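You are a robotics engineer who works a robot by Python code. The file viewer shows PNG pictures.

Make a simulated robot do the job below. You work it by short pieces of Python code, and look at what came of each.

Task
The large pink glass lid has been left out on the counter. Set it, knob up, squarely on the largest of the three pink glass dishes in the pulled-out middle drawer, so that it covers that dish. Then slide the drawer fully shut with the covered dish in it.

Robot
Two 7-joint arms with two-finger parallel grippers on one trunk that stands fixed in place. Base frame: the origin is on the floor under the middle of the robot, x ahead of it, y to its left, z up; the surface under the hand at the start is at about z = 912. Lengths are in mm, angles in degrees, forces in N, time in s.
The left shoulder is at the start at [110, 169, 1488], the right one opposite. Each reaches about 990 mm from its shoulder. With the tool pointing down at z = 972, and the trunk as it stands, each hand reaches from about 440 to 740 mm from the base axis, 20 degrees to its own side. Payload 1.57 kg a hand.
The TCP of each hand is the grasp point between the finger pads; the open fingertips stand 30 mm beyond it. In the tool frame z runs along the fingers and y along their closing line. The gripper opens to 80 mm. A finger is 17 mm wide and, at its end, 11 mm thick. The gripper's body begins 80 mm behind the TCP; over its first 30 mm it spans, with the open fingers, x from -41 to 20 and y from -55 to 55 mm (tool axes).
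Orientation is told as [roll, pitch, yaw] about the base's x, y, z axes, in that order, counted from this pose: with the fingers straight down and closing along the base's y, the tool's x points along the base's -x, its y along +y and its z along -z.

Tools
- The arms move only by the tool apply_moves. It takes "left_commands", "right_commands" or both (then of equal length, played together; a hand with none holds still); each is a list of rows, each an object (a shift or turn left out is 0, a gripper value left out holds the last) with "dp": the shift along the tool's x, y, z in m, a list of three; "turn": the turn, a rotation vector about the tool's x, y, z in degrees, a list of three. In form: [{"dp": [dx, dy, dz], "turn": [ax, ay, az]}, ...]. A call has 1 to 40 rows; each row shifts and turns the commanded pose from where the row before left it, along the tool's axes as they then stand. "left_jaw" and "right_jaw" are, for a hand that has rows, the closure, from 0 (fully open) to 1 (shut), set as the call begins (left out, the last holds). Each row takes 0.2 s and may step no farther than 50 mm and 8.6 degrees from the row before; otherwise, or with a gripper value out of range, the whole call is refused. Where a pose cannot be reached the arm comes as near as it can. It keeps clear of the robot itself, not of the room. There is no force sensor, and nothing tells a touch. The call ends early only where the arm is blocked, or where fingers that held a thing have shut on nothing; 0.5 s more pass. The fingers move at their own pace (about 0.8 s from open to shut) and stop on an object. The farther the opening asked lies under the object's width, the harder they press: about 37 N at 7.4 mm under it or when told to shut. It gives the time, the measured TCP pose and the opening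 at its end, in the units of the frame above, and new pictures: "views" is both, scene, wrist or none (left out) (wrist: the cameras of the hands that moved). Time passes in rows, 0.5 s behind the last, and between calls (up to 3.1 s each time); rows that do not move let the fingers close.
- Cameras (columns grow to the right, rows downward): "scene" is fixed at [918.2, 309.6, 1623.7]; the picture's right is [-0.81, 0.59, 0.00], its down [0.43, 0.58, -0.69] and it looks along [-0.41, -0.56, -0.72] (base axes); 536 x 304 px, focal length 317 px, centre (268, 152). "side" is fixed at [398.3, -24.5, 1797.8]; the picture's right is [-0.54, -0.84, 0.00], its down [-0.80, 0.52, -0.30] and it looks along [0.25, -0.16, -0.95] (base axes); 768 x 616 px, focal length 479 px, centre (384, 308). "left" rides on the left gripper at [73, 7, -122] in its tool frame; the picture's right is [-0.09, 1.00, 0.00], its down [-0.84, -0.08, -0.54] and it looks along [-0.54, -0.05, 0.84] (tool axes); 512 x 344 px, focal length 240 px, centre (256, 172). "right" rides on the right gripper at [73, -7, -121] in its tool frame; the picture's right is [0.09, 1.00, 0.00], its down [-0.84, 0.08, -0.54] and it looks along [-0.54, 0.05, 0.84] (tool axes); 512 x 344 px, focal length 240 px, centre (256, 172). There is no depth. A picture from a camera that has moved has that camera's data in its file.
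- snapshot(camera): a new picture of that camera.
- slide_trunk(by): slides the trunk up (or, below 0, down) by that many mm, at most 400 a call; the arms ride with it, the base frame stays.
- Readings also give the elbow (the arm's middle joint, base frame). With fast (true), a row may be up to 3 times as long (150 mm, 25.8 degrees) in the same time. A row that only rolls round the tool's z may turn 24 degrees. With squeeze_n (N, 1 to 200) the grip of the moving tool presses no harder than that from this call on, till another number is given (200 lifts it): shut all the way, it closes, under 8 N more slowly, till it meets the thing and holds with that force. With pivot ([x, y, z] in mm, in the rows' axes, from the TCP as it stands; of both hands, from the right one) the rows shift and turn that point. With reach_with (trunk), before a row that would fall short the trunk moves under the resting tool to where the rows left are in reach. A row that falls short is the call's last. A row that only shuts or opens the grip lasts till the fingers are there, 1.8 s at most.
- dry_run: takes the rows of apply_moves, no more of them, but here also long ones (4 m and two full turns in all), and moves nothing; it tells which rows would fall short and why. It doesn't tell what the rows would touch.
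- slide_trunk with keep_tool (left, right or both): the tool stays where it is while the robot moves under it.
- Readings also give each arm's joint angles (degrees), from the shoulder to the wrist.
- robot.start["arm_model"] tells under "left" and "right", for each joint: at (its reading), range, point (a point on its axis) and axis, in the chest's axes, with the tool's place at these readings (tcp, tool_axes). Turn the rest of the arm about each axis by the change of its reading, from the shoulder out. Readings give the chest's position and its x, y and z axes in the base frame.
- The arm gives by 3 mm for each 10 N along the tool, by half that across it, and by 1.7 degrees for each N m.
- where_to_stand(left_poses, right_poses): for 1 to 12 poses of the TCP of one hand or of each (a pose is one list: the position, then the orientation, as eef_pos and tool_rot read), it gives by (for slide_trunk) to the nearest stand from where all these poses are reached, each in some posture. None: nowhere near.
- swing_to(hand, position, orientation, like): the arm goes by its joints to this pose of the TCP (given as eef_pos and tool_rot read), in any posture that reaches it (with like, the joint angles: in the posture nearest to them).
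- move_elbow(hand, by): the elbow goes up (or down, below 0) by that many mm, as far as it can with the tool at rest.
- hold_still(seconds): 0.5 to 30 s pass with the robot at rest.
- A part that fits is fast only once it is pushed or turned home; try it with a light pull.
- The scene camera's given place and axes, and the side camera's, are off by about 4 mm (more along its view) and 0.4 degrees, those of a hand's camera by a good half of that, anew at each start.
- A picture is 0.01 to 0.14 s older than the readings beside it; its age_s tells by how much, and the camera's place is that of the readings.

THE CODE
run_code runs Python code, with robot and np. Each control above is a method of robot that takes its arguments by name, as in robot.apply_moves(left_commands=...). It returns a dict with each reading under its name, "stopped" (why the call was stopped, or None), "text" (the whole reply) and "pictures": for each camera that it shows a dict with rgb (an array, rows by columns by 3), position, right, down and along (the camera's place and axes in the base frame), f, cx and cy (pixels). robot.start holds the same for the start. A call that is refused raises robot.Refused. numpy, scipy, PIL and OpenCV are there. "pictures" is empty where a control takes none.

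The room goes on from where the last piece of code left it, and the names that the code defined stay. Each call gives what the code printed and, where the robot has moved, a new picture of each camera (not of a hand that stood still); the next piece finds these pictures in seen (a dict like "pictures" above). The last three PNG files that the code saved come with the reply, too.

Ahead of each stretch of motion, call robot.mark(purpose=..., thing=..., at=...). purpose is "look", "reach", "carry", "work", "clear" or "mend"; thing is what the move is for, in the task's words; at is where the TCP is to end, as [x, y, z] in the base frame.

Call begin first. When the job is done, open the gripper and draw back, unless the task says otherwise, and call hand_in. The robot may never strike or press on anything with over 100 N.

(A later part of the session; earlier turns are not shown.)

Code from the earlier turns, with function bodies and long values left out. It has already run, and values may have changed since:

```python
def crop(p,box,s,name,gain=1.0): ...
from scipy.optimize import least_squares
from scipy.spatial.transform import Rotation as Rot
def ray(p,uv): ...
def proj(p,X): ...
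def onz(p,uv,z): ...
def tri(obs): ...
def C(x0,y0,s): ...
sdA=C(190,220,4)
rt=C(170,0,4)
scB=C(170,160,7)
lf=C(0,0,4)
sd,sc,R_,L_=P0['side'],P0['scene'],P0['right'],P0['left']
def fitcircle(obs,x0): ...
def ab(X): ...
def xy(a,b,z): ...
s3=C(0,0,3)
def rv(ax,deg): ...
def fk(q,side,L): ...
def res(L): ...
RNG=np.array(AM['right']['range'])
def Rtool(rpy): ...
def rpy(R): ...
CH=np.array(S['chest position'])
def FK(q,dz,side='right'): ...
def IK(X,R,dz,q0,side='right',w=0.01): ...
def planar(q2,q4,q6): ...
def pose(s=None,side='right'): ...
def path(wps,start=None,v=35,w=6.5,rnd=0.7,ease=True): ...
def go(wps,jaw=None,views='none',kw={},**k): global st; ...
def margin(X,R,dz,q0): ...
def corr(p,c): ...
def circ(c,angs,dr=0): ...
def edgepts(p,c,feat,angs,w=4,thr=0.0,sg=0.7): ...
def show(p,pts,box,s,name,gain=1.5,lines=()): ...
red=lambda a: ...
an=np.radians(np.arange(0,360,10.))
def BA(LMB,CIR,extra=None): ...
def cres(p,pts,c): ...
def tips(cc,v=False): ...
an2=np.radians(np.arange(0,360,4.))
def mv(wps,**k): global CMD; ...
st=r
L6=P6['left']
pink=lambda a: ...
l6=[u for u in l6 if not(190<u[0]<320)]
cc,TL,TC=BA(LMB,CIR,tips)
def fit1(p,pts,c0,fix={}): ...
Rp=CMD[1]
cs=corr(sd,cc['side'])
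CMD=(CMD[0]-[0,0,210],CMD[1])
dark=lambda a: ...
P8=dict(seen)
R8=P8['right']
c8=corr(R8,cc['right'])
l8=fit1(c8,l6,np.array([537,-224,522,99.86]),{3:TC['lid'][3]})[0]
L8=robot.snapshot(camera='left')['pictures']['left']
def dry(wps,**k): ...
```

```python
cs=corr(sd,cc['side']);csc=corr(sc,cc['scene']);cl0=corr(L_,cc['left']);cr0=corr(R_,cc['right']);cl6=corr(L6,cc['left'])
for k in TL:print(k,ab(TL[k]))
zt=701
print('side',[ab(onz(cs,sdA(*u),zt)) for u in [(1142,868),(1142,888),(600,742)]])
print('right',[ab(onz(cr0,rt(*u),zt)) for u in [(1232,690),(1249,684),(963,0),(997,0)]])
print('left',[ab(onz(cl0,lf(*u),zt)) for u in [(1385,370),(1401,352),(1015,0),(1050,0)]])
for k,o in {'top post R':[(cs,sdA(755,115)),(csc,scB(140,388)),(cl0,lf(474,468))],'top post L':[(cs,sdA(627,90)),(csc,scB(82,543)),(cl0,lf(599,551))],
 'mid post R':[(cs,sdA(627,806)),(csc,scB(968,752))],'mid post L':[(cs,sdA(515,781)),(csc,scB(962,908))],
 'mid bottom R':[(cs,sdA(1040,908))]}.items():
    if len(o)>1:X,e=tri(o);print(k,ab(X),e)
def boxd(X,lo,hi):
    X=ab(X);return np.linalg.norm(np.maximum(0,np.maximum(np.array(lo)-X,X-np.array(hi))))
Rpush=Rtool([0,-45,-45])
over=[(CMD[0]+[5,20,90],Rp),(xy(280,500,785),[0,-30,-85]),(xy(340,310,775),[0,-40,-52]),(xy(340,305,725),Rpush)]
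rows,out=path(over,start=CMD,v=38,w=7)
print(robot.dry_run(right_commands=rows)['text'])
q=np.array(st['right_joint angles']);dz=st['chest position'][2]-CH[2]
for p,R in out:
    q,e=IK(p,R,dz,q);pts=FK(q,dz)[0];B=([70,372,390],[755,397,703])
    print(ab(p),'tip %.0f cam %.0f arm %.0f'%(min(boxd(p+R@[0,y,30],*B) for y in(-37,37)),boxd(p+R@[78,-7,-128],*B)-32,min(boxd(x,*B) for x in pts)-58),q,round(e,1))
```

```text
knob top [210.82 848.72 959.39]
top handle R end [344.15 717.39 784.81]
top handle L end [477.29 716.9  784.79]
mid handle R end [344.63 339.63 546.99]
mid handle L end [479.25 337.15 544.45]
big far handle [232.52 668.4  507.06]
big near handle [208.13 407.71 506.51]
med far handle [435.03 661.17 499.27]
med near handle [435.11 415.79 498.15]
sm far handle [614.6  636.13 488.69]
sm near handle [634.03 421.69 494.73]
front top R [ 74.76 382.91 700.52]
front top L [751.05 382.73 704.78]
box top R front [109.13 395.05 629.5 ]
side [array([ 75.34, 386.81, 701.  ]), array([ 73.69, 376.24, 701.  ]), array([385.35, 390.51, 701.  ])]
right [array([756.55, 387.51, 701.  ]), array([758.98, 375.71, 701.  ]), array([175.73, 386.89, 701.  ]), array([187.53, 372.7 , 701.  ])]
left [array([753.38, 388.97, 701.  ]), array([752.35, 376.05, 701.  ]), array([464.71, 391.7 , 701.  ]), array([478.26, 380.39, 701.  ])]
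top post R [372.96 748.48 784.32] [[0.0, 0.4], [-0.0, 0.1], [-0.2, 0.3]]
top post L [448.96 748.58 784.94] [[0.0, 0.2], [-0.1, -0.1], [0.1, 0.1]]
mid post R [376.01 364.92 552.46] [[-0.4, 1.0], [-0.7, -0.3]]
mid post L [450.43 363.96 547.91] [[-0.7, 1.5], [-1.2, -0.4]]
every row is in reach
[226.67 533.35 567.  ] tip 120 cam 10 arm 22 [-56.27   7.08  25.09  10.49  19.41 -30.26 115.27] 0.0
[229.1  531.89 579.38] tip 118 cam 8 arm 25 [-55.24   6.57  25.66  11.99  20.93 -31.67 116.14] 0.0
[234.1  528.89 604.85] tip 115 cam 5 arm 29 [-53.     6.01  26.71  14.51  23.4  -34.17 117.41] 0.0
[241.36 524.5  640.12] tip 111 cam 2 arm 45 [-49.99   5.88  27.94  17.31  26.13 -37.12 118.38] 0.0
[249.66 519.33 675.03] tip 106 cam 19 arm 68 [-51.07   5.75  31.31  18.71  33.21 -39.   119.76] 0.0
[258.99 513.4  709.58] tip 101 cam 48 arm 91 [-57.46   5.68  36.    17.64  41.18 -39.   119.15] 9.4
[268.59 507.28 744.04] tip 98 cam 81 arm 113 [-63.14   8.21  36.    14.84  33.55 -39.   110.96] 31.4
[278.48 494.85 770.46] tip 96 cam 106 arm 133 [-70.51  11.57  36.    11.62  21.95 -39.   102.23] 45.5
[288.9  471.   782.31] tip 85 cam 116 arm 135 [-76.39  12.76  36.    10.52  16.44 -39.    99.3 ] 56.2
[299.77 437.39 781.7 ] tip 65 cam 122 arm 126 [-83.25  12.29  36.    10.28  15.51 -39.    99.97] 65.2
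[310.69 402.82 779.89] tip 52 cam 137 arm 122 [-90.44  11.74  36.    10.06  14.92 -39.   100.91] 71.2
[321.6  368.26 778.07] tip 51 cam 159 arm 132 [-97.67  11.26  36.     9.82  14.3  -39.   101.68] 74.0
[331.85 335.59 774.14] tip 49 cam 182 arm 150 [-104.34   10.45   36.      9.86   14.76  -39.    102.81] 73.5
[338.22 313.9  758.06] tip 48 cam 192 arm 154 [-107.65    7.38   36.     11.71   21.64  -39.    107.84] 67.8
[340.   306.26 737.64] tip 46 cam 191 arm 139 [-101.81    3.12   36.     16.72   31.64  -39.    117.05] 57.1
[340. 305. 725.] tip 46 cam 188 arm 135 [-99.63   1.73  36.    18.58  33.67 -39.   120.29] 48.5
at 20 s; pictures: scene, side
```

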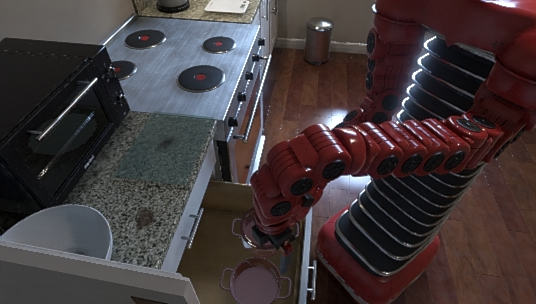

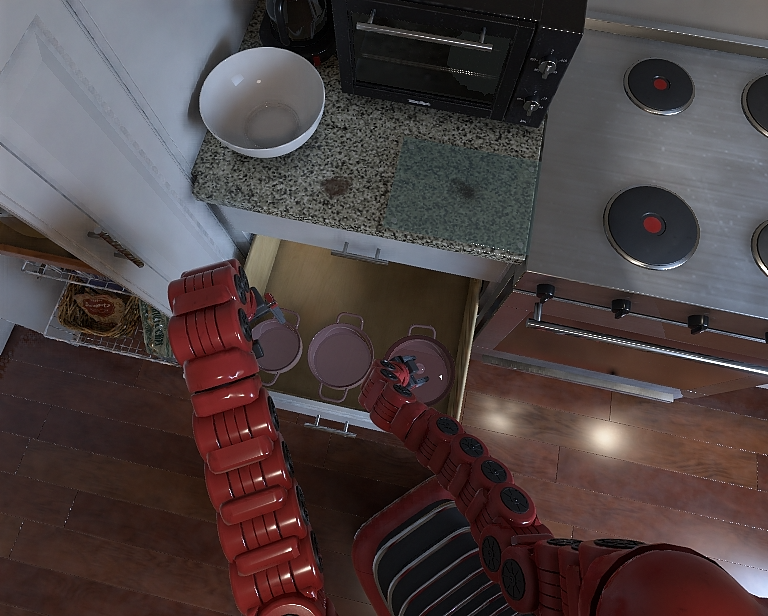

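```python
def IK2(X,R,dz,q0):
    mid=RNG.mean(1);hw=(RNG[:,1]-RNG[:,0])/2
    def r(q):
        _,p,Rq=FK(q,dz)
        return np.r_[p-X,Rot.from_matrix(Rq@R.T).as_rotvec()*300,0.02*(q-q0),1.0*((q-mid)/hw)**4]
    s=least_squares(r,np.clip(q0,RNG[:,0]+.1,RNG[:,1]-.1),bounds=(RNG[:,0],RNG[:,1]),max_nfev=100)
    return s.x,np.linalg.norm(s.fun[:6])
Rpush=Rtool([0,-52,-45])
over=[(CMD[0]+[10,-4,85],Rp),(xy(250,550,715),[0,-35,-62]),(xy(280,500,757),[0,-45,-32]),(xy(310,315,757),[0,-52,-15]),(xy(315,305,715),[0,-52,-22])]
push=[(xy(315,330,670),[0,-52,-35]),(xy(315,360,665),[0,-52,-40]),(xy(315,730,665),[0,-52,-40])]
rows,out=path(over+push,start=CMD,v=45,w=8)
print(len(rows),robot.dry_run(right_commands=rows)['text'])
q=np.array(st['right_joint angles'])
for p,R in out:
    q,e=IK2(p,R,dz,q);pts=FK(q,dz)[0];B=([70,372,390],[755,392,703])
    print(ab(p),'tip %.0f cam %.0f arm %.0f'%(min(boxd(p+R@[0,y,30],*B) for y in(-37,37)),boxd(p+R@[78,-7,-128],*B)-32,min(boxd(x,*B) for x in pts)-58),q,round(e,1))
```

```text
28 every row is in reach
[226.67 533.35 567.  ] tip 125 cam 15 arm 26 [-55.53   7.11  24.8   10.69  18.83 -30.38 115.28] 0.0
[227.42 535.12 582.13] tip 126 cam 16 arm 33 [-53.38   6.57  25.3   12.52  20.08 -32.01 115.69] 0.0
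[229.03 538.68 612.72] tip 130 cam 20 arm 45 [-49.92   6.02  26.54  15.32  22.65 -34.67 115.87] 0.0
[232.1  542.58 646.72] tip 136 cam 21 arm 64 [-46.51   5.58  28.02  18.16  25.33 -37.03 114.54] 0.0
[236.27 545.15 669.71] tip 142 cam 25 arm 75 [-43.8    5.    28.97  20.55  26.68 -38.21 111.41] 0.0
[241.14 546.87 685.75] tip 150 cam 28 arm 82 [-40.93   4.28  29.41  22.81  26.79 -38.67 106.81] 0.0
[246.07 548.18 701.63] tip 157 cam 35 arm 90 [-37.5    3.73  29.61  24.99  26.44 -38.95 101.57] 0.0
[251.86 544.71 715.55] tip 160 cam 41 arm 95 [-34.59   3.04  30.    27.12  26.41 -39.    97.39] 0.0
[258.66 535.56 727.13] tip 156 cam 45 arm 96 [-31.94   2.21  29.9   29.31  24.92 -39.    93.67] 0.0
[266.02 523.3  737.43] tip 151 cam 49 arm 98 [-29.55   1.3   29.1   31.4   21.41 -38.91  89.14] 0.0
[273.37 510.42 747.51] tip 137 cam 53 arm 101 [-27.5    0.37  28.16  33.19  17.5  -38.56  83.83] 0.0
[280.59 487.83 754.35] tip 113 cam 58 arm 103 [-27.55  -0.76  26.51  34.79  11.88 -38.56  79.28] 0.0
[287.67 452.73 757.  ] tip 78 cam 70 arm 104 [-32.6   -2.3   21.24  35.83  -2.36 -39.    71.86] 0.0
[294.64 409.72 757.  ] tip 43 cam 94 arm 114 [-44.29  -3.52  11.33  35.82 -26.69 -38.25  60.34] 0.0
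[301.61 366.72 757.  ] tip 35 cam 124 arm 132 [-55.81  -3.5   -0.87  35.14 -51.65 -34.78  49.56] 0.0
[308.17 330.68 748.11] tip 27 cam 150 arm 148 [-61.56  -2.76 -10.28  33.65 -68.44 -30.77  48.  ] 0.0
[312.87 313.41 725.26] tip 22 cam 164 arm 149 [-59.63  -1.83 -15.25  30.93 -78.12 -28.37  55.08] 0.0
[314.83 318.38 694.52] tip 20 cam 162 arm 133 [-52.69  -0.68 -16.46  27.5  -82.25 -27.95  65.94] 0.0
[315.   342.2  674.59] tip 0 cam 143 arm 106 [-44.69   0.36 -16.45  25.03 -83.18 -27.92  72.71] 0.0
[315.   378.51 665.93] tip 6 cam 109 arm 71 [-36.94   0.91 -16.05  23.88 -82.08 -27.15  73.58] 0.0
[315.   421.99 665.  ] tip 50 cam 66 arm 34 [-29.52   1.12 -15.38  23.66 -79.2  -25.66  69.72] 0.0
[315.   465.56 665.  ] tip 94 cam 22 arm 6 [-22.42   1.49 -14.46  23.36 -75.28 -24.14  65.12] 0.0
[315.   509.12 665.  ] tip 137 cam -21 arm -1 [-15.64   2.24 -13.36  22.7  -70.9  -22.85  61.11] 0.0
[315.   552.69 665.  ] tip 181 cam -19 arm 11 [ -9.36   3.34 -12.17  21.65 -66.45 -21.71  57.93] 0.0
[315.   596.25 665.  ] tip 225 cam 25 arm 43 [ -3.7    4.79 -10.95  20.19 -62.25 -20.62  55.79] 0.0
[315.   639.82 665.  ] tip 268 cam 68 arm 65 [  1.23   6.59  -9.71  18.27 -58.54 -19.5   54.88] 0.0
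[315.   683.39 665.  ] tip 312 cam 112 arm 75 [  5.28   8.78  -8.4   15.78 -55.55 -18.21  55.51] 0.0
[315.   714.75 665.  ] tip 343 cam 143 arm 83 [  7.47  10.66  -7.31  13.53 -53.98 -17.09  57.21] 0.0
[315. 730. 665.] tip 358 cam 158 arm 90 [  8.24  11.7   -6.69  12.24 -53.45 -16.45  58.56] 0.0
at 20 s; pictures: scene, side
```

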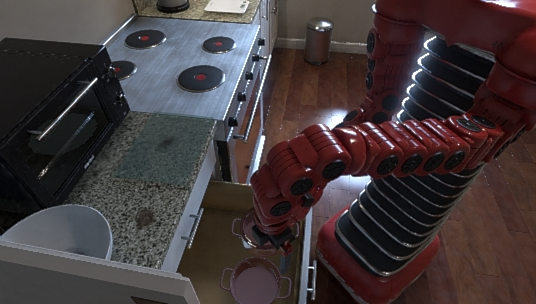

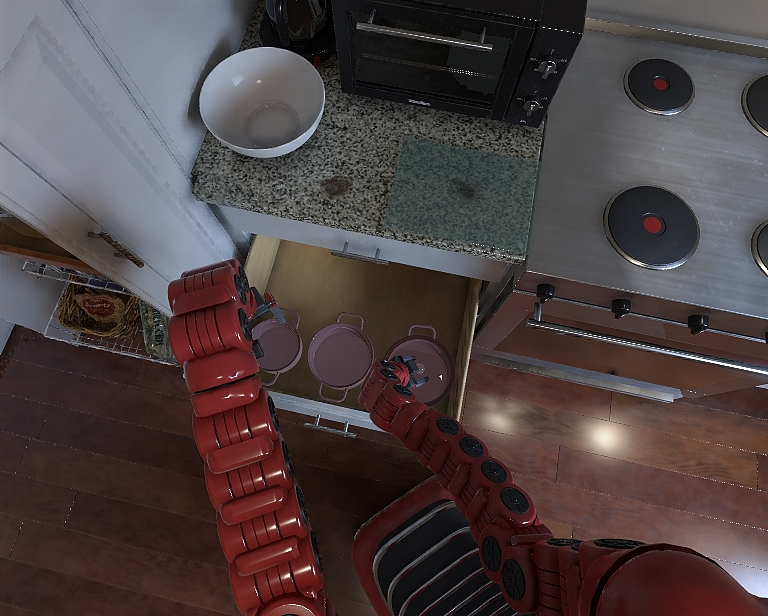

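```python
q=np.array(st['right_joint angles'])
for i,(p,R) in enumerate(out[:20]):
    q,e=IK2(p,R,dz,q)
    if i in(13,15,16,17,18):print(i,FK(q,dz)[0][5:].round().tolist())
sn=robot.snapshot(camera='scene')['pictures']['scene'];sn2=robot.snapshot(camera='side')['pictures']['side']
def sq(x,z,y=100): return np.array([[x,t,z] for t in np.linspace(-y,y,40)]+[[t,y,z] for t in np.linspace(x-200,x,40)])
show(sn,[],(300,0,536,304),4,'a.png',1.8,lines=[proj(csc,sq(x,z)) for x,z in[(150,400),(150,600),(150,800),(100,800)]])
show(sd,[],(300,440,600,616),4,'b.png',1.8,lines=[proj(cs,sq(x,z)) for x,z in[(150,400),(150,600),(150,800),(100,800)]])
```

```text
13 [[100.0, -200.0, 956.0], [108.0, -222.0, 905.0], [139.0, -218.0, 856.0], [180.0, -187.0, 829.0], [217.0, -142.0, 835.0], [234.0, -100.0, 871.0], [251.0, -61.0, 904.0], [296.0, -28.0, 916.0], [350.0, -17.0, 900.0], [392.0, -35.0, 860.0]]
15 [[94.0, -187.0, 955.0], [73.0, -184.0, 903.0], [70.0, -154.0, 853.0], [87.0, -106.0, 825.0], [118.0, -57.0, 827.0], [152.0, -23.0, 859.0], [185.0, 9.0, 888.0], [237.0, 31.0, 898.0], [292.0, 36.0, 882.0], [337.0, 22.0, 845.0]]
16 [[93.0, -177.0, 955.0], [66.0, -166.0, 907.0], [57.0, -131.0, 861.0], [70.0, -82.0, 833.0], [100.0, -33.0, 830.0], [140.0, 2.0, 853.0], [177.0, 36.0, 874.0], [231.0, 57.0, 877.0], [285.0, 61.0, 858.0], [329.0, 44.0, 821.0]]
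17 [[98.0, -165.0, 955.0], [72.0, -148.0, 908.0], [65.0, -111.0, 864.0], [79.0, -63.0, 834.0], [111.0, -15.0, 826.0], [152.0, 22.0, 840.0], [192.0, 57.0, 854.0], [245.0, 78.0, 849.0], [298.0, 78.0, 827.0], [340.0, 55.0, 790.0]]
18 [[105.0, -156.0, 955.0], [84.0, -134.0, 908.0], [82.0, -96.0, 864.0], [100.0, -50.0, 833.0], [134.0, -4.0, 822.0], [179.0, 32.0, 832.0], [220.0, 66.0, 841.0], [274.0, 83.0, 832.0], [326.0, 78.0, 807.0], [365.0, 51.0, 770.0]]
at 20 s; pictures: a.png, b.png
```

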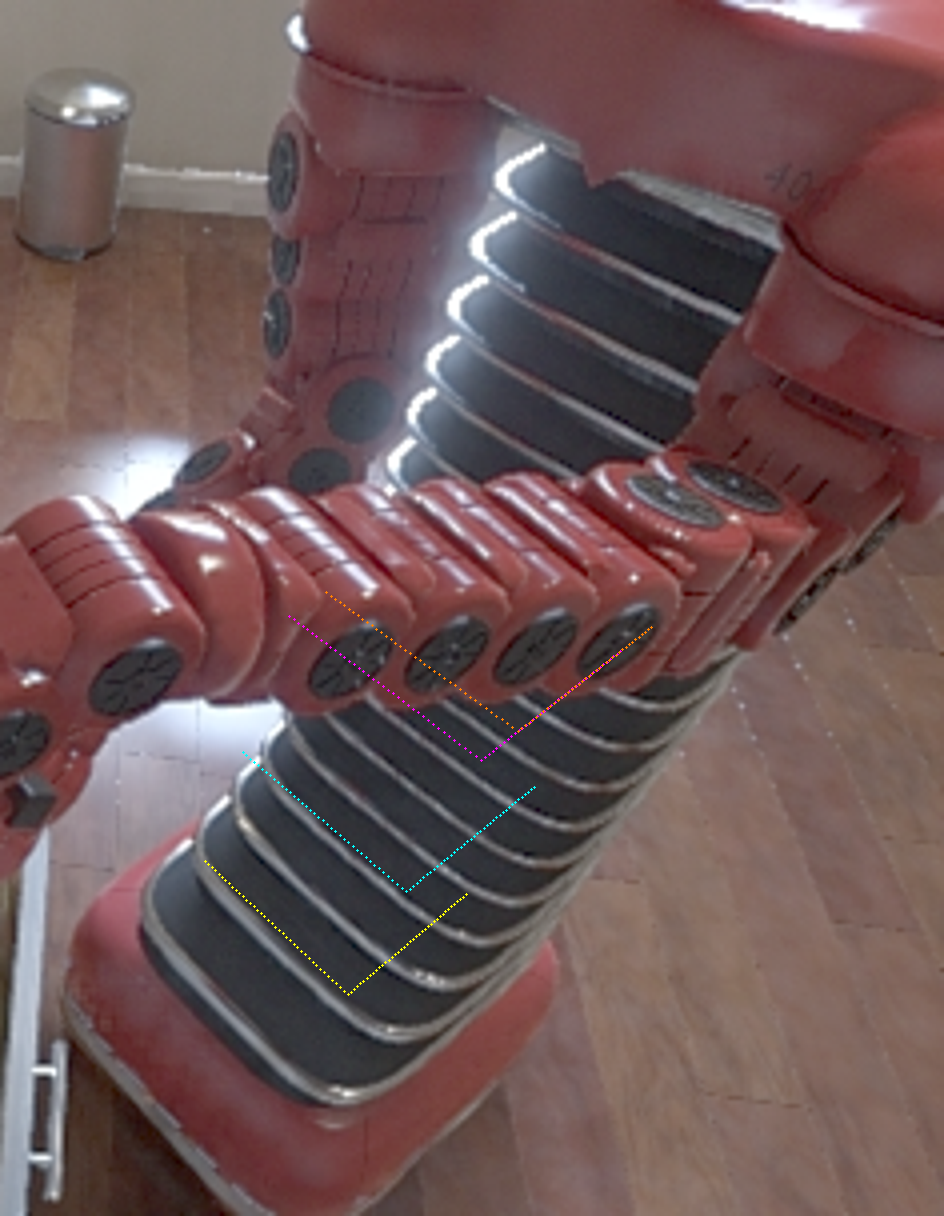

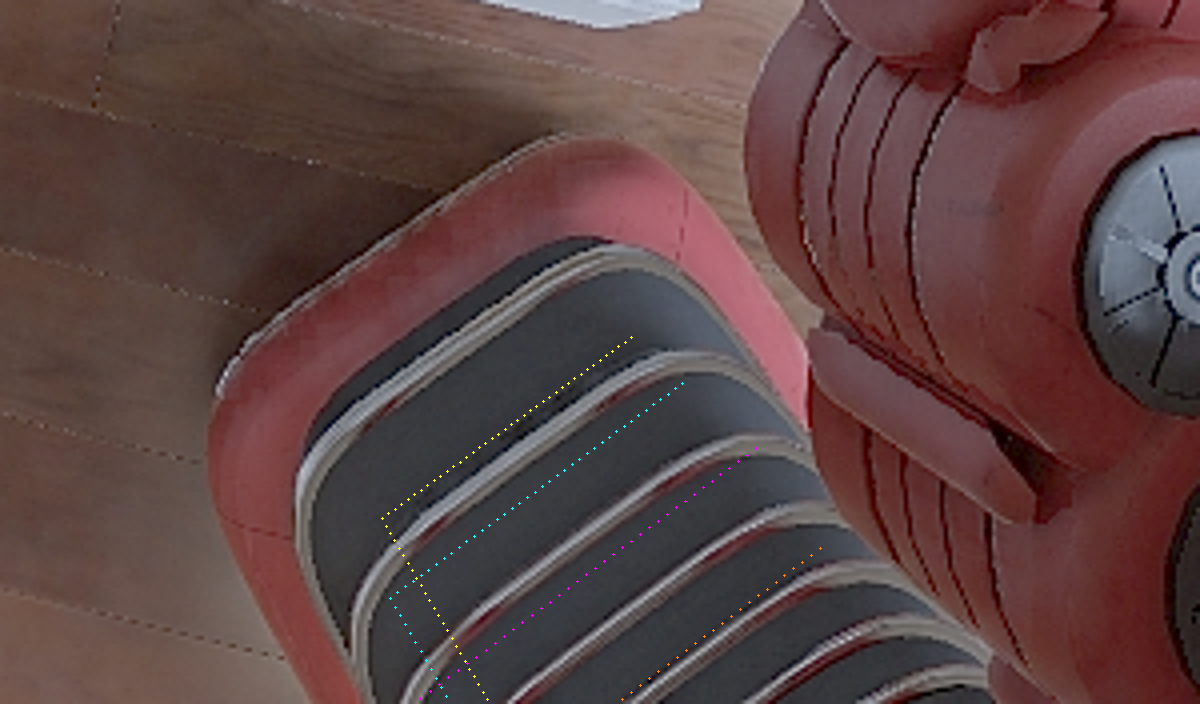

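```python
sb=C(300,440,4);sa=C(300,0,4)
def xz(o1,o2):
    (a,d),(b,e)=ray(*o1),ray(*o2);t=np.linalg.solve(np.c_[d[[0,2]],-e[[0,2]]],(b-a)[[0,2]]);return (a+t[0]*d)[[0,2]]
for u,v,rr in zip([(450,338),(530,445),(600,528),(660,590),(730,640),(800,690)],[(1065,760),(1110,695),(1145,650),(1170,605),(1190,565),(1210,530)],[(1010,678),(1050,622),(1083,578),(1105,537),(1125,505),(1140,470)]):
    x,z=xz((cs,sb(*u)),(csc,s3(*v)));print(x,z,onz(csc,s3(*rr),z))
def ony(p,uv,y):
    o,d=ray(p,uv);return o+d*(y-o[1])/d[1]
for y in (-100,-120):
  print([ony(csc,sa(*u),y).round().tolist() for u in [(143,915),(197,848),(237,795),(263,755),(285,718),(390,465),(410,412),(430,365),(450,305),(473,248),(498,182)]])
```

```text
196.6246075209689 256.4963803353878 [ 162.94 -147.5   256.5 ]
127.26682111029908 370.4799440713548 [ 104.2  -143.56  370.48]
78.74527051959626 446.5837821050659 [  53.76 -142.12  446.58]
52.83776451802362 530.3274259917623 [  32.31 -142.01  530.33]
29.66422167269957 595.4591027923989 [  16.61 -137.88  595.46]
7.863180848820946 650.0513765396922 [  -3.39 -145.01  650.05]
[[242.0, -100.0, 376.0], [176.0, -100.0, 450.0], [131.0, -100.0, 510.0], [107.0, -100.0, 562.0], [90.0, -100.0, 611.0], [71.0, -100.0, 936.0], [72.0, -100.0, 992.0], [68.0, -100.0, 1037.0], [73.0, -100.0, 1093.0], [71.0, -100.0, 1141.0], [71.0, -100.0, 1192.0]]
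[[209.0, -120.0, 315.0], [140.0, -120.0, 392.0], [93.0, -120.0, 456.0], [67.0, -120.0, 510.0], [49.0, -120.0, 561.0], [30.0, -120.0, 903.0], [30.0, -120.0, 961.0], [27.0, -120.0, 1008.0], [31.0, -120.0, 1067.0], [29.0, -120.0, 1117.0], [29.0, -120.0, 1171.0]]
at 20 s; pictures: none, as the robot has not moved
```

```python
def tipwp(a,b,z,tl,yaw):
    R=Rtool([0,-tl,yaw]);return (xy(a,b,z)-30*R[:,2],R)
over=[(CMD[0]+[10,-4,85],Rp),tipwp(252,566,690,35,-62),tipwp(290,520,735,42,-30),tipwp(345,335,735,42,0),tipwp(345,325,695,40,0)]
push=[tipwp(345,335,655,40,-5),tipwp(345,375,645,40,-10),tipwp(345,600,645,54,-40),tipwp(345,752,645,54,-40)]
rows,out=path(over+push,start=CMD,v=45,w=8)
print(len(rows),robot.dry_run(right_commands=rows)['text'])
q=np.array(st['right_joint angles'])
for p,R in out:
    q,e=IK2(p,R,dz,q);pts=FK(q,dz)[0];B=([70,372,390],[755,392,703])
    print(ab(p),'tip %.0f cam %.0f arm %.0f minx %.0f'%(min(boxd(p+R@[0,y,30],*B) for y in(-37,37)),boxd(p+R@[78,-7,-128],*B)-32,min(boxd(x,*B) for x in pts)-58,pts[:,0].min()),q,round(e,1))
```

```text
27 every row is in reach
[226.67 533.35 567.  ] tip 125 cam 15 arm 26 minx 114 [-55.53   7.11  24.8   10.69  18.83 -30.38 115.28] 0.0
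[227.44 535.15 582.43] tip 126 cam 16 arm 33 minx 114 [-53.34   6.56  25.31  12.55  20.11 -32.04 115.69] 0.0
[229.12 538.77 613.53] tip 130 cam 20 arm 46 minx 114 [-49.85   6.01  26.58  15.38  22.72 -34.73 115.86] 0.0
[232.94 542.67 647.84] tip 136 cam 21 arm 64 minx 114 [-46.54   5.61  28.06  18.19  25.32 -37.07 114.39] 0.0
[238.66 545.12 670.56] tip 143 cam 25 arm 76 minx 114 [-44.1    5.07  28.95  20.49  26.41 -38.18 111.  ] 0.0
[245.44 546.75 686.82] tip 150 cam 28 arm 82 minx 114 [-41.55   4.42  29.35  22.64  26.3  -38.59 106.17] 0.0
[252.22 547.72 702.78] tip 157 cam 36 arm 91 minx 114 [-38.43   3.91  29.49  24.73  25.79 -38.84 100.78] 0.0
[258.98 543.83 716.59] tip 159 cam 42 arm 96 minx 114 [-35.14   3.29  29.43  26.93  25.12 -38.96  95.87] 0.0
[265.69 534.28 727.9 ] tip 156 cam 48 arm 98 minx 114 [-31.98   2.51  29.21  29.18  24.18 -38.92  91.57] 0.0
[272.39 522.48 738.2 ] tip 149 cam 54 arm 101 minx 114 [-28.92   1.7   28.88  31.28  22.9  -38.67  86.98] 0.0
[279.2  509.94 748.27] tip 134 cam 60 arm 106 minx 114 [-25.86   0.94  28.34  33.16  21.33 -38.2   81.61] 0.0
[287.42 487.07 754.93] tip 108 cam 66 arm 110 minx 114 [-24.12   0.07  27.38  34.92  19.46 -37.93  76.76] 0.0
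[297.45 451.2  757.29] tip 71 cam 77 arm 112 minx 109 [-25.04  -0.97  25.79  36.45  16.5  -38.02  72.63] 0.0
[308.46 408.15 757.29] tip 35 cam 97 arm 115 minx 101 [-33.24  -2.7   13.85  37.    -8.   -38.05  53.31] 0.0
[319.43 365.23 757.13] tip 34 cam 119 arm 133 minx 90 [-44.    -3.3    1.94  37.   -30.08 -35.88  35.8 ] 0.0
[327.56 331.57 745.09] tip 20 cam 133 arm 138 minx 75 [-50.52  -3.28  -6.52  36.37 -42.25 -32.77  26.49] 0.0
[331.54 318.4  715.59] tip 14 cam 132 arm 124 minx 62 [-49.95  -3.17 -13.06  34.5  -49.57 -28.83  23.8 ] 0.0
[332.85 334.04 684.38] tip 0 cam 115 arm 95 minx 59 [-42.4   -2.92 -16.16  32.03 -52.72 -25.69  25.44] 0.0
[334.43 369.76 669.64] tip 6 cam 86 arm 63 minx 67 [-33.92  -2.24 -16.46  29.98 -54.43 -23.99  28.7 ] 0.0
[336.2  413.88 666.63] tip 23 cam 52 arm 35 minx 82 [-26.65  -1.17 -15.54  28.19 -56.05 -23.03  33.04] 0.0
[338.03 458.26 665.54] tip 73 cam 16 arm 14 minx 103 [-20.8    0.23 -14.04  26.14 -58.25 -22.32  39.76] 0.0
[339.86 502.64 664.44] tip 123 cam -22 arm 4 minx 114 [-16.2    2.01 -12.12  23.74 -60.37 -21.92  48.24] 0.0
[341.58 547.02 663.41] tip 172 cam -23 arm 8 minx 114 [-12.78   4.14  -9.97  21.02 -61.95 -21.7   57.44] 0.0
[342.61 591.43 662.8 ] tip 220 cam 20 arm 33 minx 114 [ -9.35   6.24  -8.1   18.48 -61.41 -21.07  63.1 ] 0.0
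[342.88 635.85 662.63] tip 265 cam 64 arm 53 minx 114 [ -5.48   8.21  -6.6   16.18 -59.02 -19.8   64.67] 0.0
[342.88 680.28 662.63] tip 309 cam 108 arm 73 minx 114 [ -2.06  10.46  -5.12  13.5  -56.56 -18.14  65.87] 0.0
[342.88 712.27 662.63] tip 341 cam 140 arm 84 minx 114 [ -0.55  12.48  -3.78  10.93 -55.6  -16.67  68.34] 0.0
[342.88 727.82 662.63] tip 357 cam 156 arm 93 minx 114 [ -0.28  13.65  -2.94   9.38 -55.57 -15.81  70.36] 0.0
at 20 s; pictures: scene, side
```

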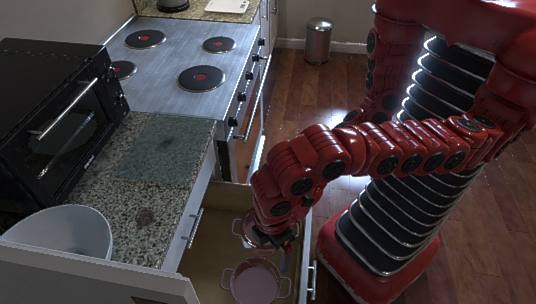

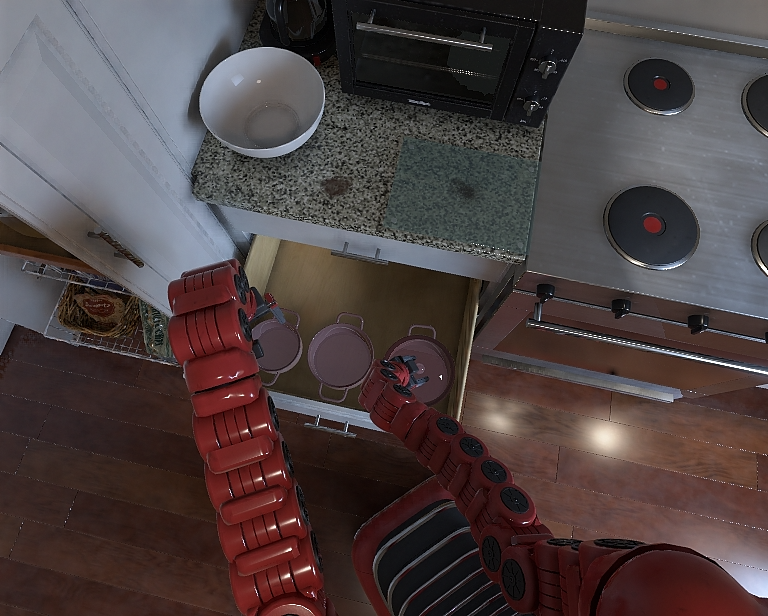

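```python
over=[(CMD[0]+[10,-5,85],Rp),tipwp(252,568,692,35,-64),tipwp(292,520,740,42,-30),tipwp(350,345,738,40,0),tipwp(352,330,722,40,0)]
n,d=dry(over,v=38,w=7);print(d)
robot.mark(purpose='reach',thing='front of the middle drawer',at=over[-1][0].round().tolist())
if d.startswith('every'): r=mv(over,v=38,w=7)
```

```text
every row is in reach
19 rows
time: 25.1
left_eef_pos: [712.2, 46.9, 963.7]
left_tool_rot: [0.1, 0.2, 0.0]
left_width: 80.2
left_joint angles: [-1.1, 35.0, -7.0, 0.6, 3.7, -35.7, 15.7]
left_elbow: [519.1, 99.0, 1214.0]
right_eef_pos: [459.4, 16.0, 744.2]
right_tool_rot: [0.2, -40.1, 0.0]
right_width: 52.1
right_joint angles: [-51.6, -2.7, -6.6, 35.9, -41.2, -33.0, 25.8]
right_elbow: [148.6, -67.8, 839.5]
right joints allow a turn about the tool's z of: [170.0, -220.0]
trunk travel left (down, up): [-587.0, 303.0]
chest position: [3.4, -0.4, 1187.2]
chest axes: [[1.0, 0.0, -0.0026], [0.0, 1.0, -0.0001], [0.0026, 0.0001, 1.0]]
at 25 s; pictures: scene, right, side
```

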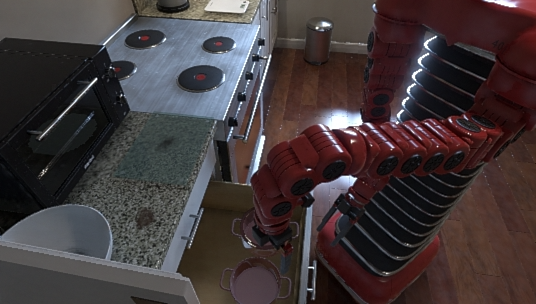

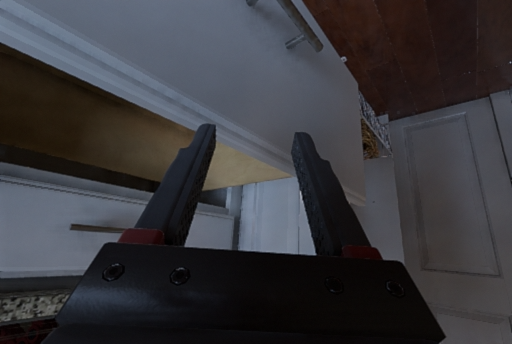

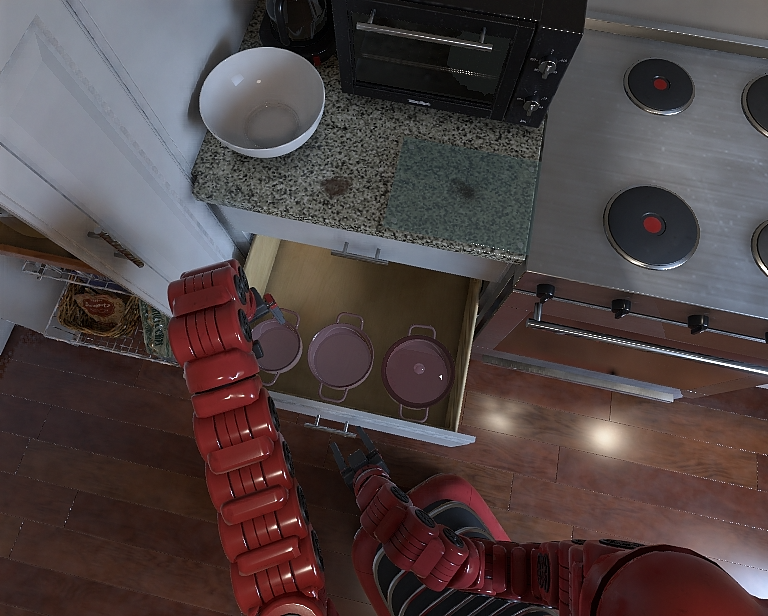

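```python
P9=dict(seen);R9=P9['right'];c9=corr(R9,cc['right']);cs9=corr(P9['side'],cc['side'])
e=edgepts(cs9,np.array([537,-224.5,525,99.5]),pink,an2,3);print('lid',fit1(cs9,e,l8,{2:525}))
e0=edgepts(cs,TC['dish'],pink,an2,3);print('dish',fit1(cs,e0,TC['dish'],{2:520}))
show(P9['side'],[],(360,310,480,430),8,'a.png',1.8,lines=[proj(cs,circ(TC['dish'],an2)),proj(cs,circ([537,-224.3,555,14.6],an))])
crop(R9,(0,0,400,300),4,'b.png',1.8)
crop(P9['scene'],(220,190,320,270),10,'c.png',1.8)
```

```text
lid (array([ 536.59, -223.7 ,  525.  ,   99.32]), np.float64(0.4428439622472006))
dish (array([ 536.31, -224.05,  520.  ,   99.73]), np.float64(0.3840771194923373))
at 25 s; pictures: a.png, b.png, c.png
```

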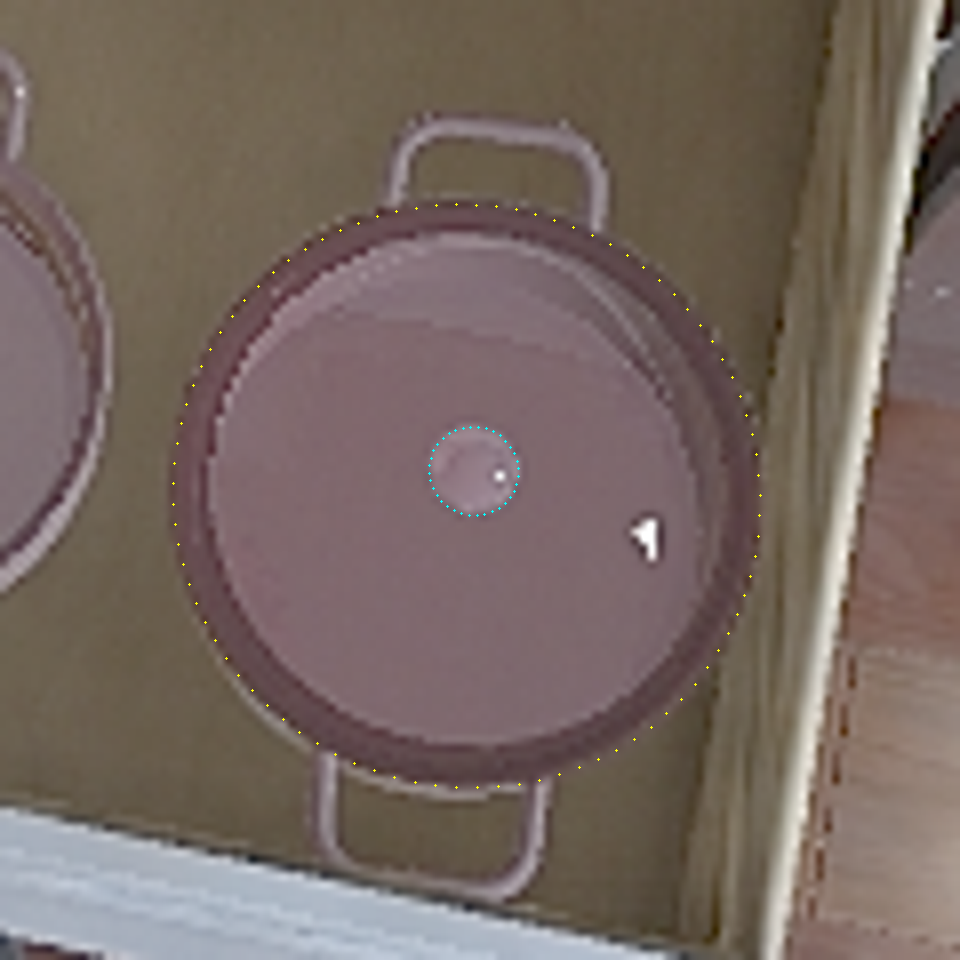

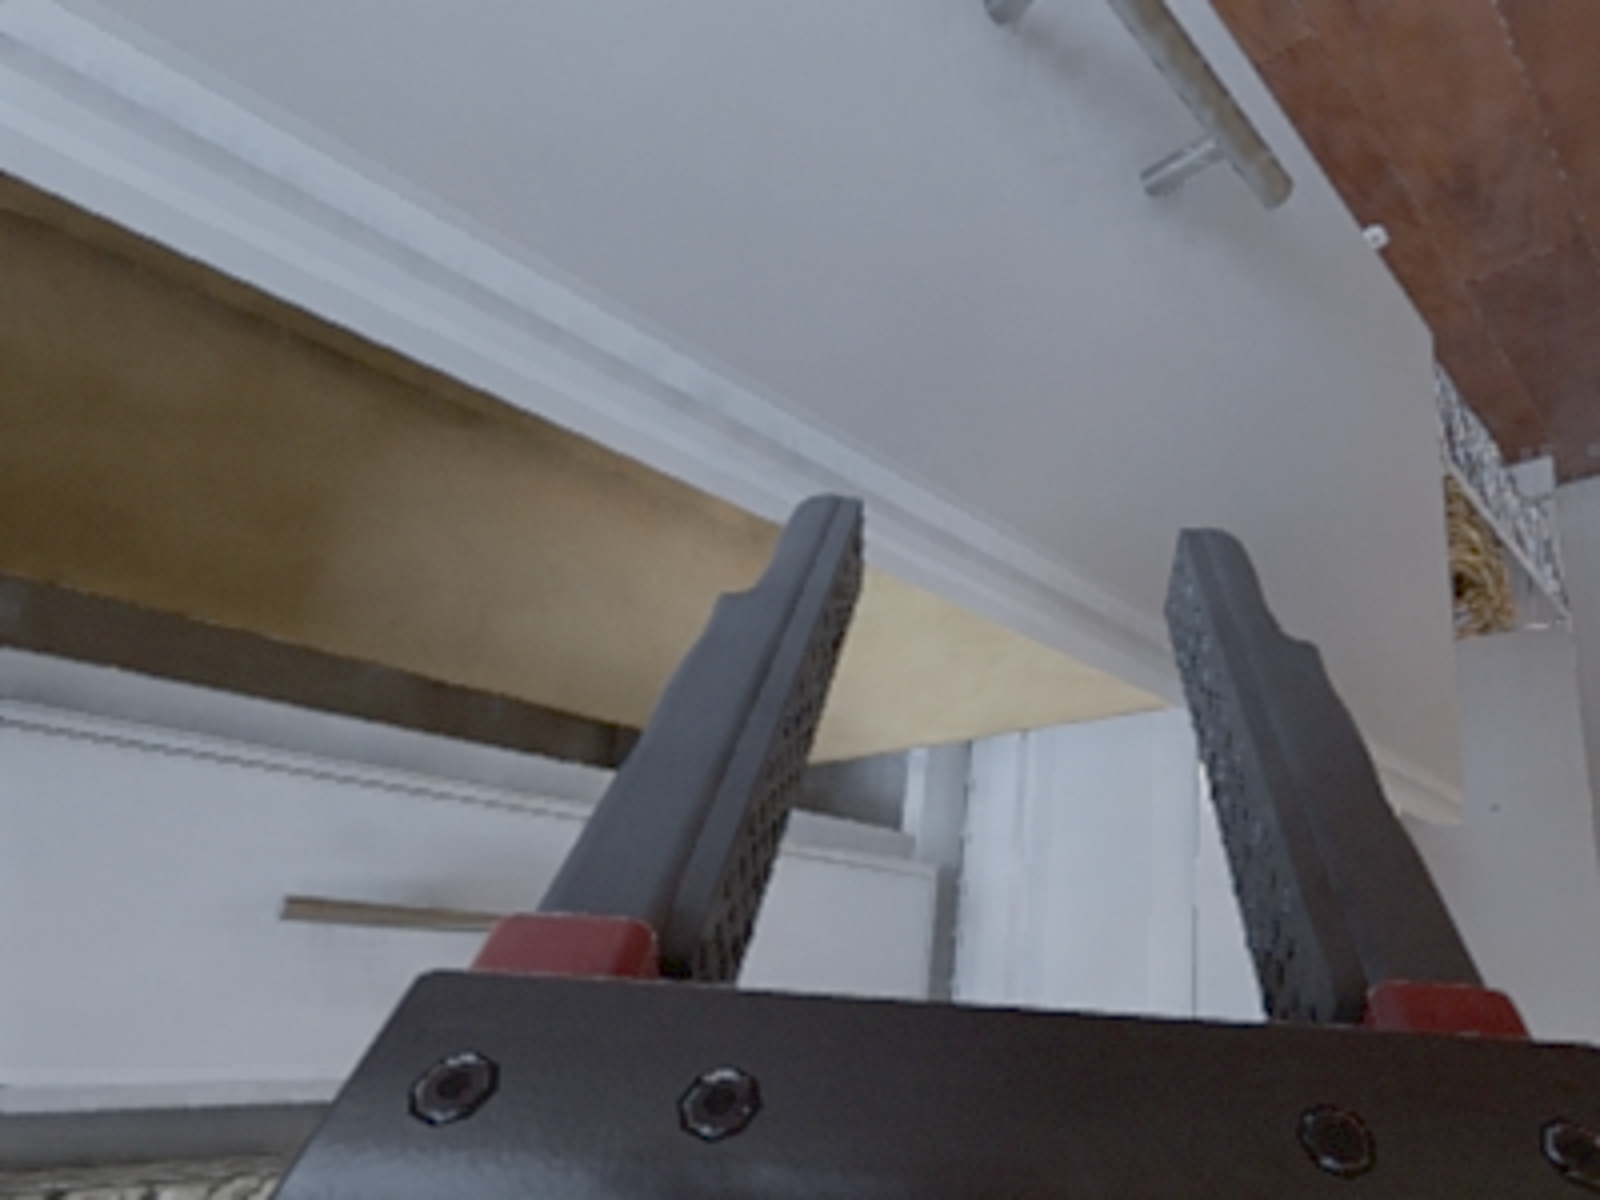

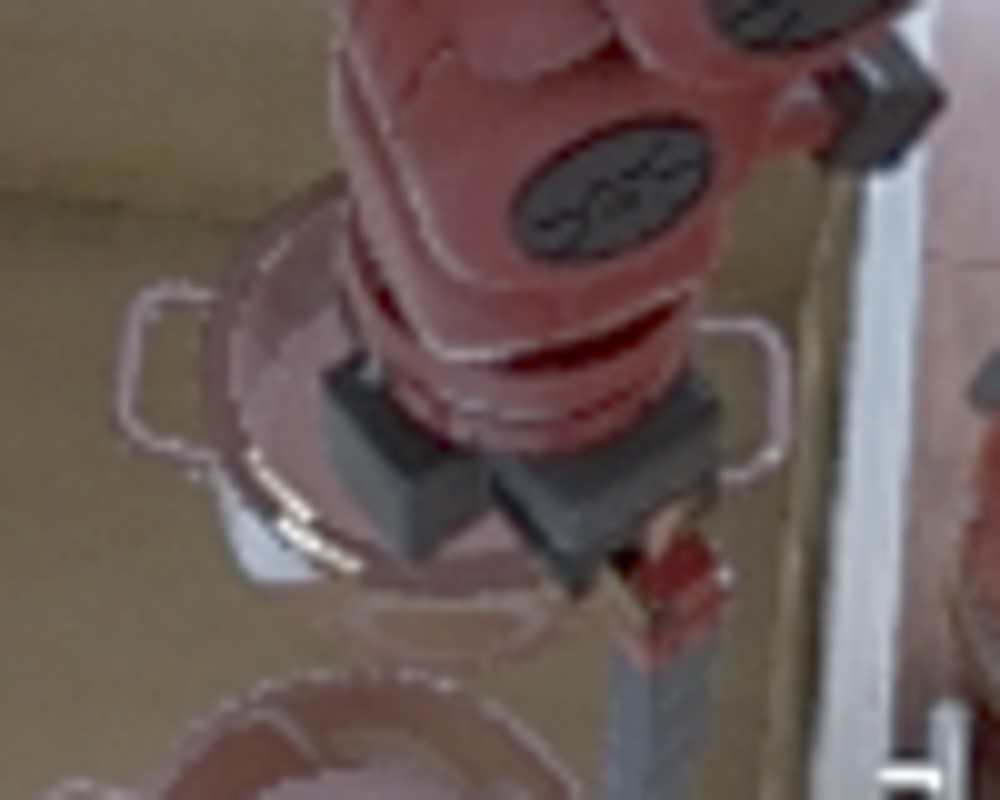

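```python
X,e=tri([(cs,sdA(515,781)),(csc,scB(962,908)),(c9,np.array([1149,186])/4)]);print('post',ab(X),e)
seq=[tipwp(351,330,712,40,0),tipwp(350,332,692,40,-1),tipwp(348,336,668,40,-3),tipwp(346,343,651,40,-6),tipwp(345,351,645,40,-8)]
for b in [358,365,374,386,402,423,447,472,497,522,547,572,597,622,646,669,689,705,717,725,729]:
    f=np.clip((b-351)/(622-351),0,1);seq.append(tipwp(345,b,645,40+15*f,-8-34*f))
def torows(seq):
    o=[CMD]+seq
    return [{'dp':(Ra.T@(pb-pa)/1000).tolist(),'turn':Rot.from_matrix(Ra.T@Rb).as_rotvec(degrees=True).tolist()} for (pa,Ra),(pb,Rb) in zip(o[:-1],o[1:])]
d=robot.dry_run(right_commands=torows(seq+[tipwp(345,755,645,55,-42)]))['text'];print(d)
if d.startswith('every'):
    robot.mark(purpose='work',thing='middle drawer',at=tipwp(345,746,645,55,-42)[0].round().tolist())
    r=robot.apply_moves(right_commands=torows(seq),right_jaw=1.0);st=r;CMD=seq[-1];print(r['text']);print(CMD[0])
```

```text
post [448.86 364.73 542.2 ] [[0.3, 1.5], [-1.5, -0.3], [1.8, 0.7]]
every row is in reach
time: 30.6
left_eef_pos: [712.8, 46.6, 963.6]
left_tool_rot: [0.1, 0.2, 0.0]
left_width: 80.2
left_joint angles: [-0.7, 35.0, -7.3, 0.6, 3.8, -35.7, 15.9]
left_elbow: [522.7, 100.6, 1210.7]
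right_eef_pos: [740.5, -253.6, 663.1]
right_tool_rot: [0.2, -54.8, -42.0]
right_width: 0.0
right_joint angles: [-12.3, 12.6, 2.4, 10.5, -49.2, -17.3, 74.1]
right_elbow: [396.5, -128.3, 857.1]
right joints allow a turn about the tool's z of: [90.0, -310.0]
trunk travel left (down, up): [-587.0, 303.0]
chest position: [4.8, 0.1, 1186.3]
chest axes: [[1.0, 0.0, -0.0034], [0.0, 1.0, 0.0], [0.0034, 0.0, 1.0]]
[ 741.17 -255.09  662.21]
at 31 s; pictures: scene, right, side
```

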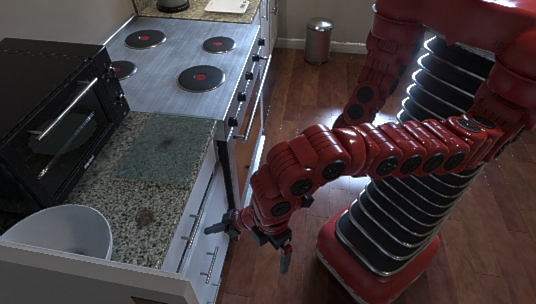

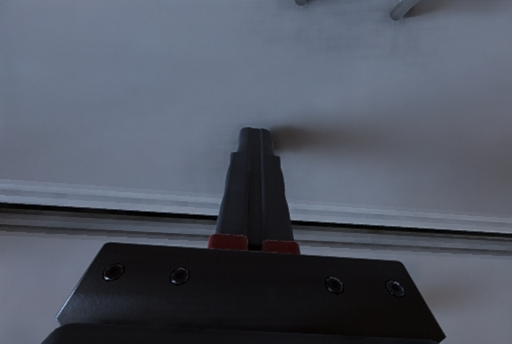

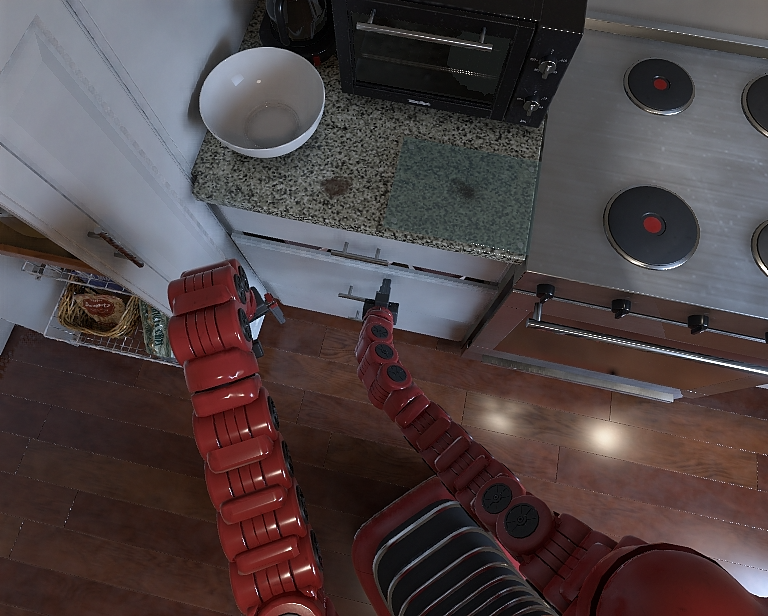

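```python
PA=dict(seen);LA=robot.snapshot(camera='left')['pictures']['left']
crop(PA['side'],(310,230,430,330),10,'a.png',1.6)
crop(PA['scene'],(165,195,265,304),10,'b.png',1.6)
crop(LA,(0,60,280,260),5,'c.png',1.6)
p,R=pose();print(ab(p+30*R[:,2]))
```

```text
[345.68 727.41 645.81]
at 31 s; pictures: a.png, b.png, c.png
```

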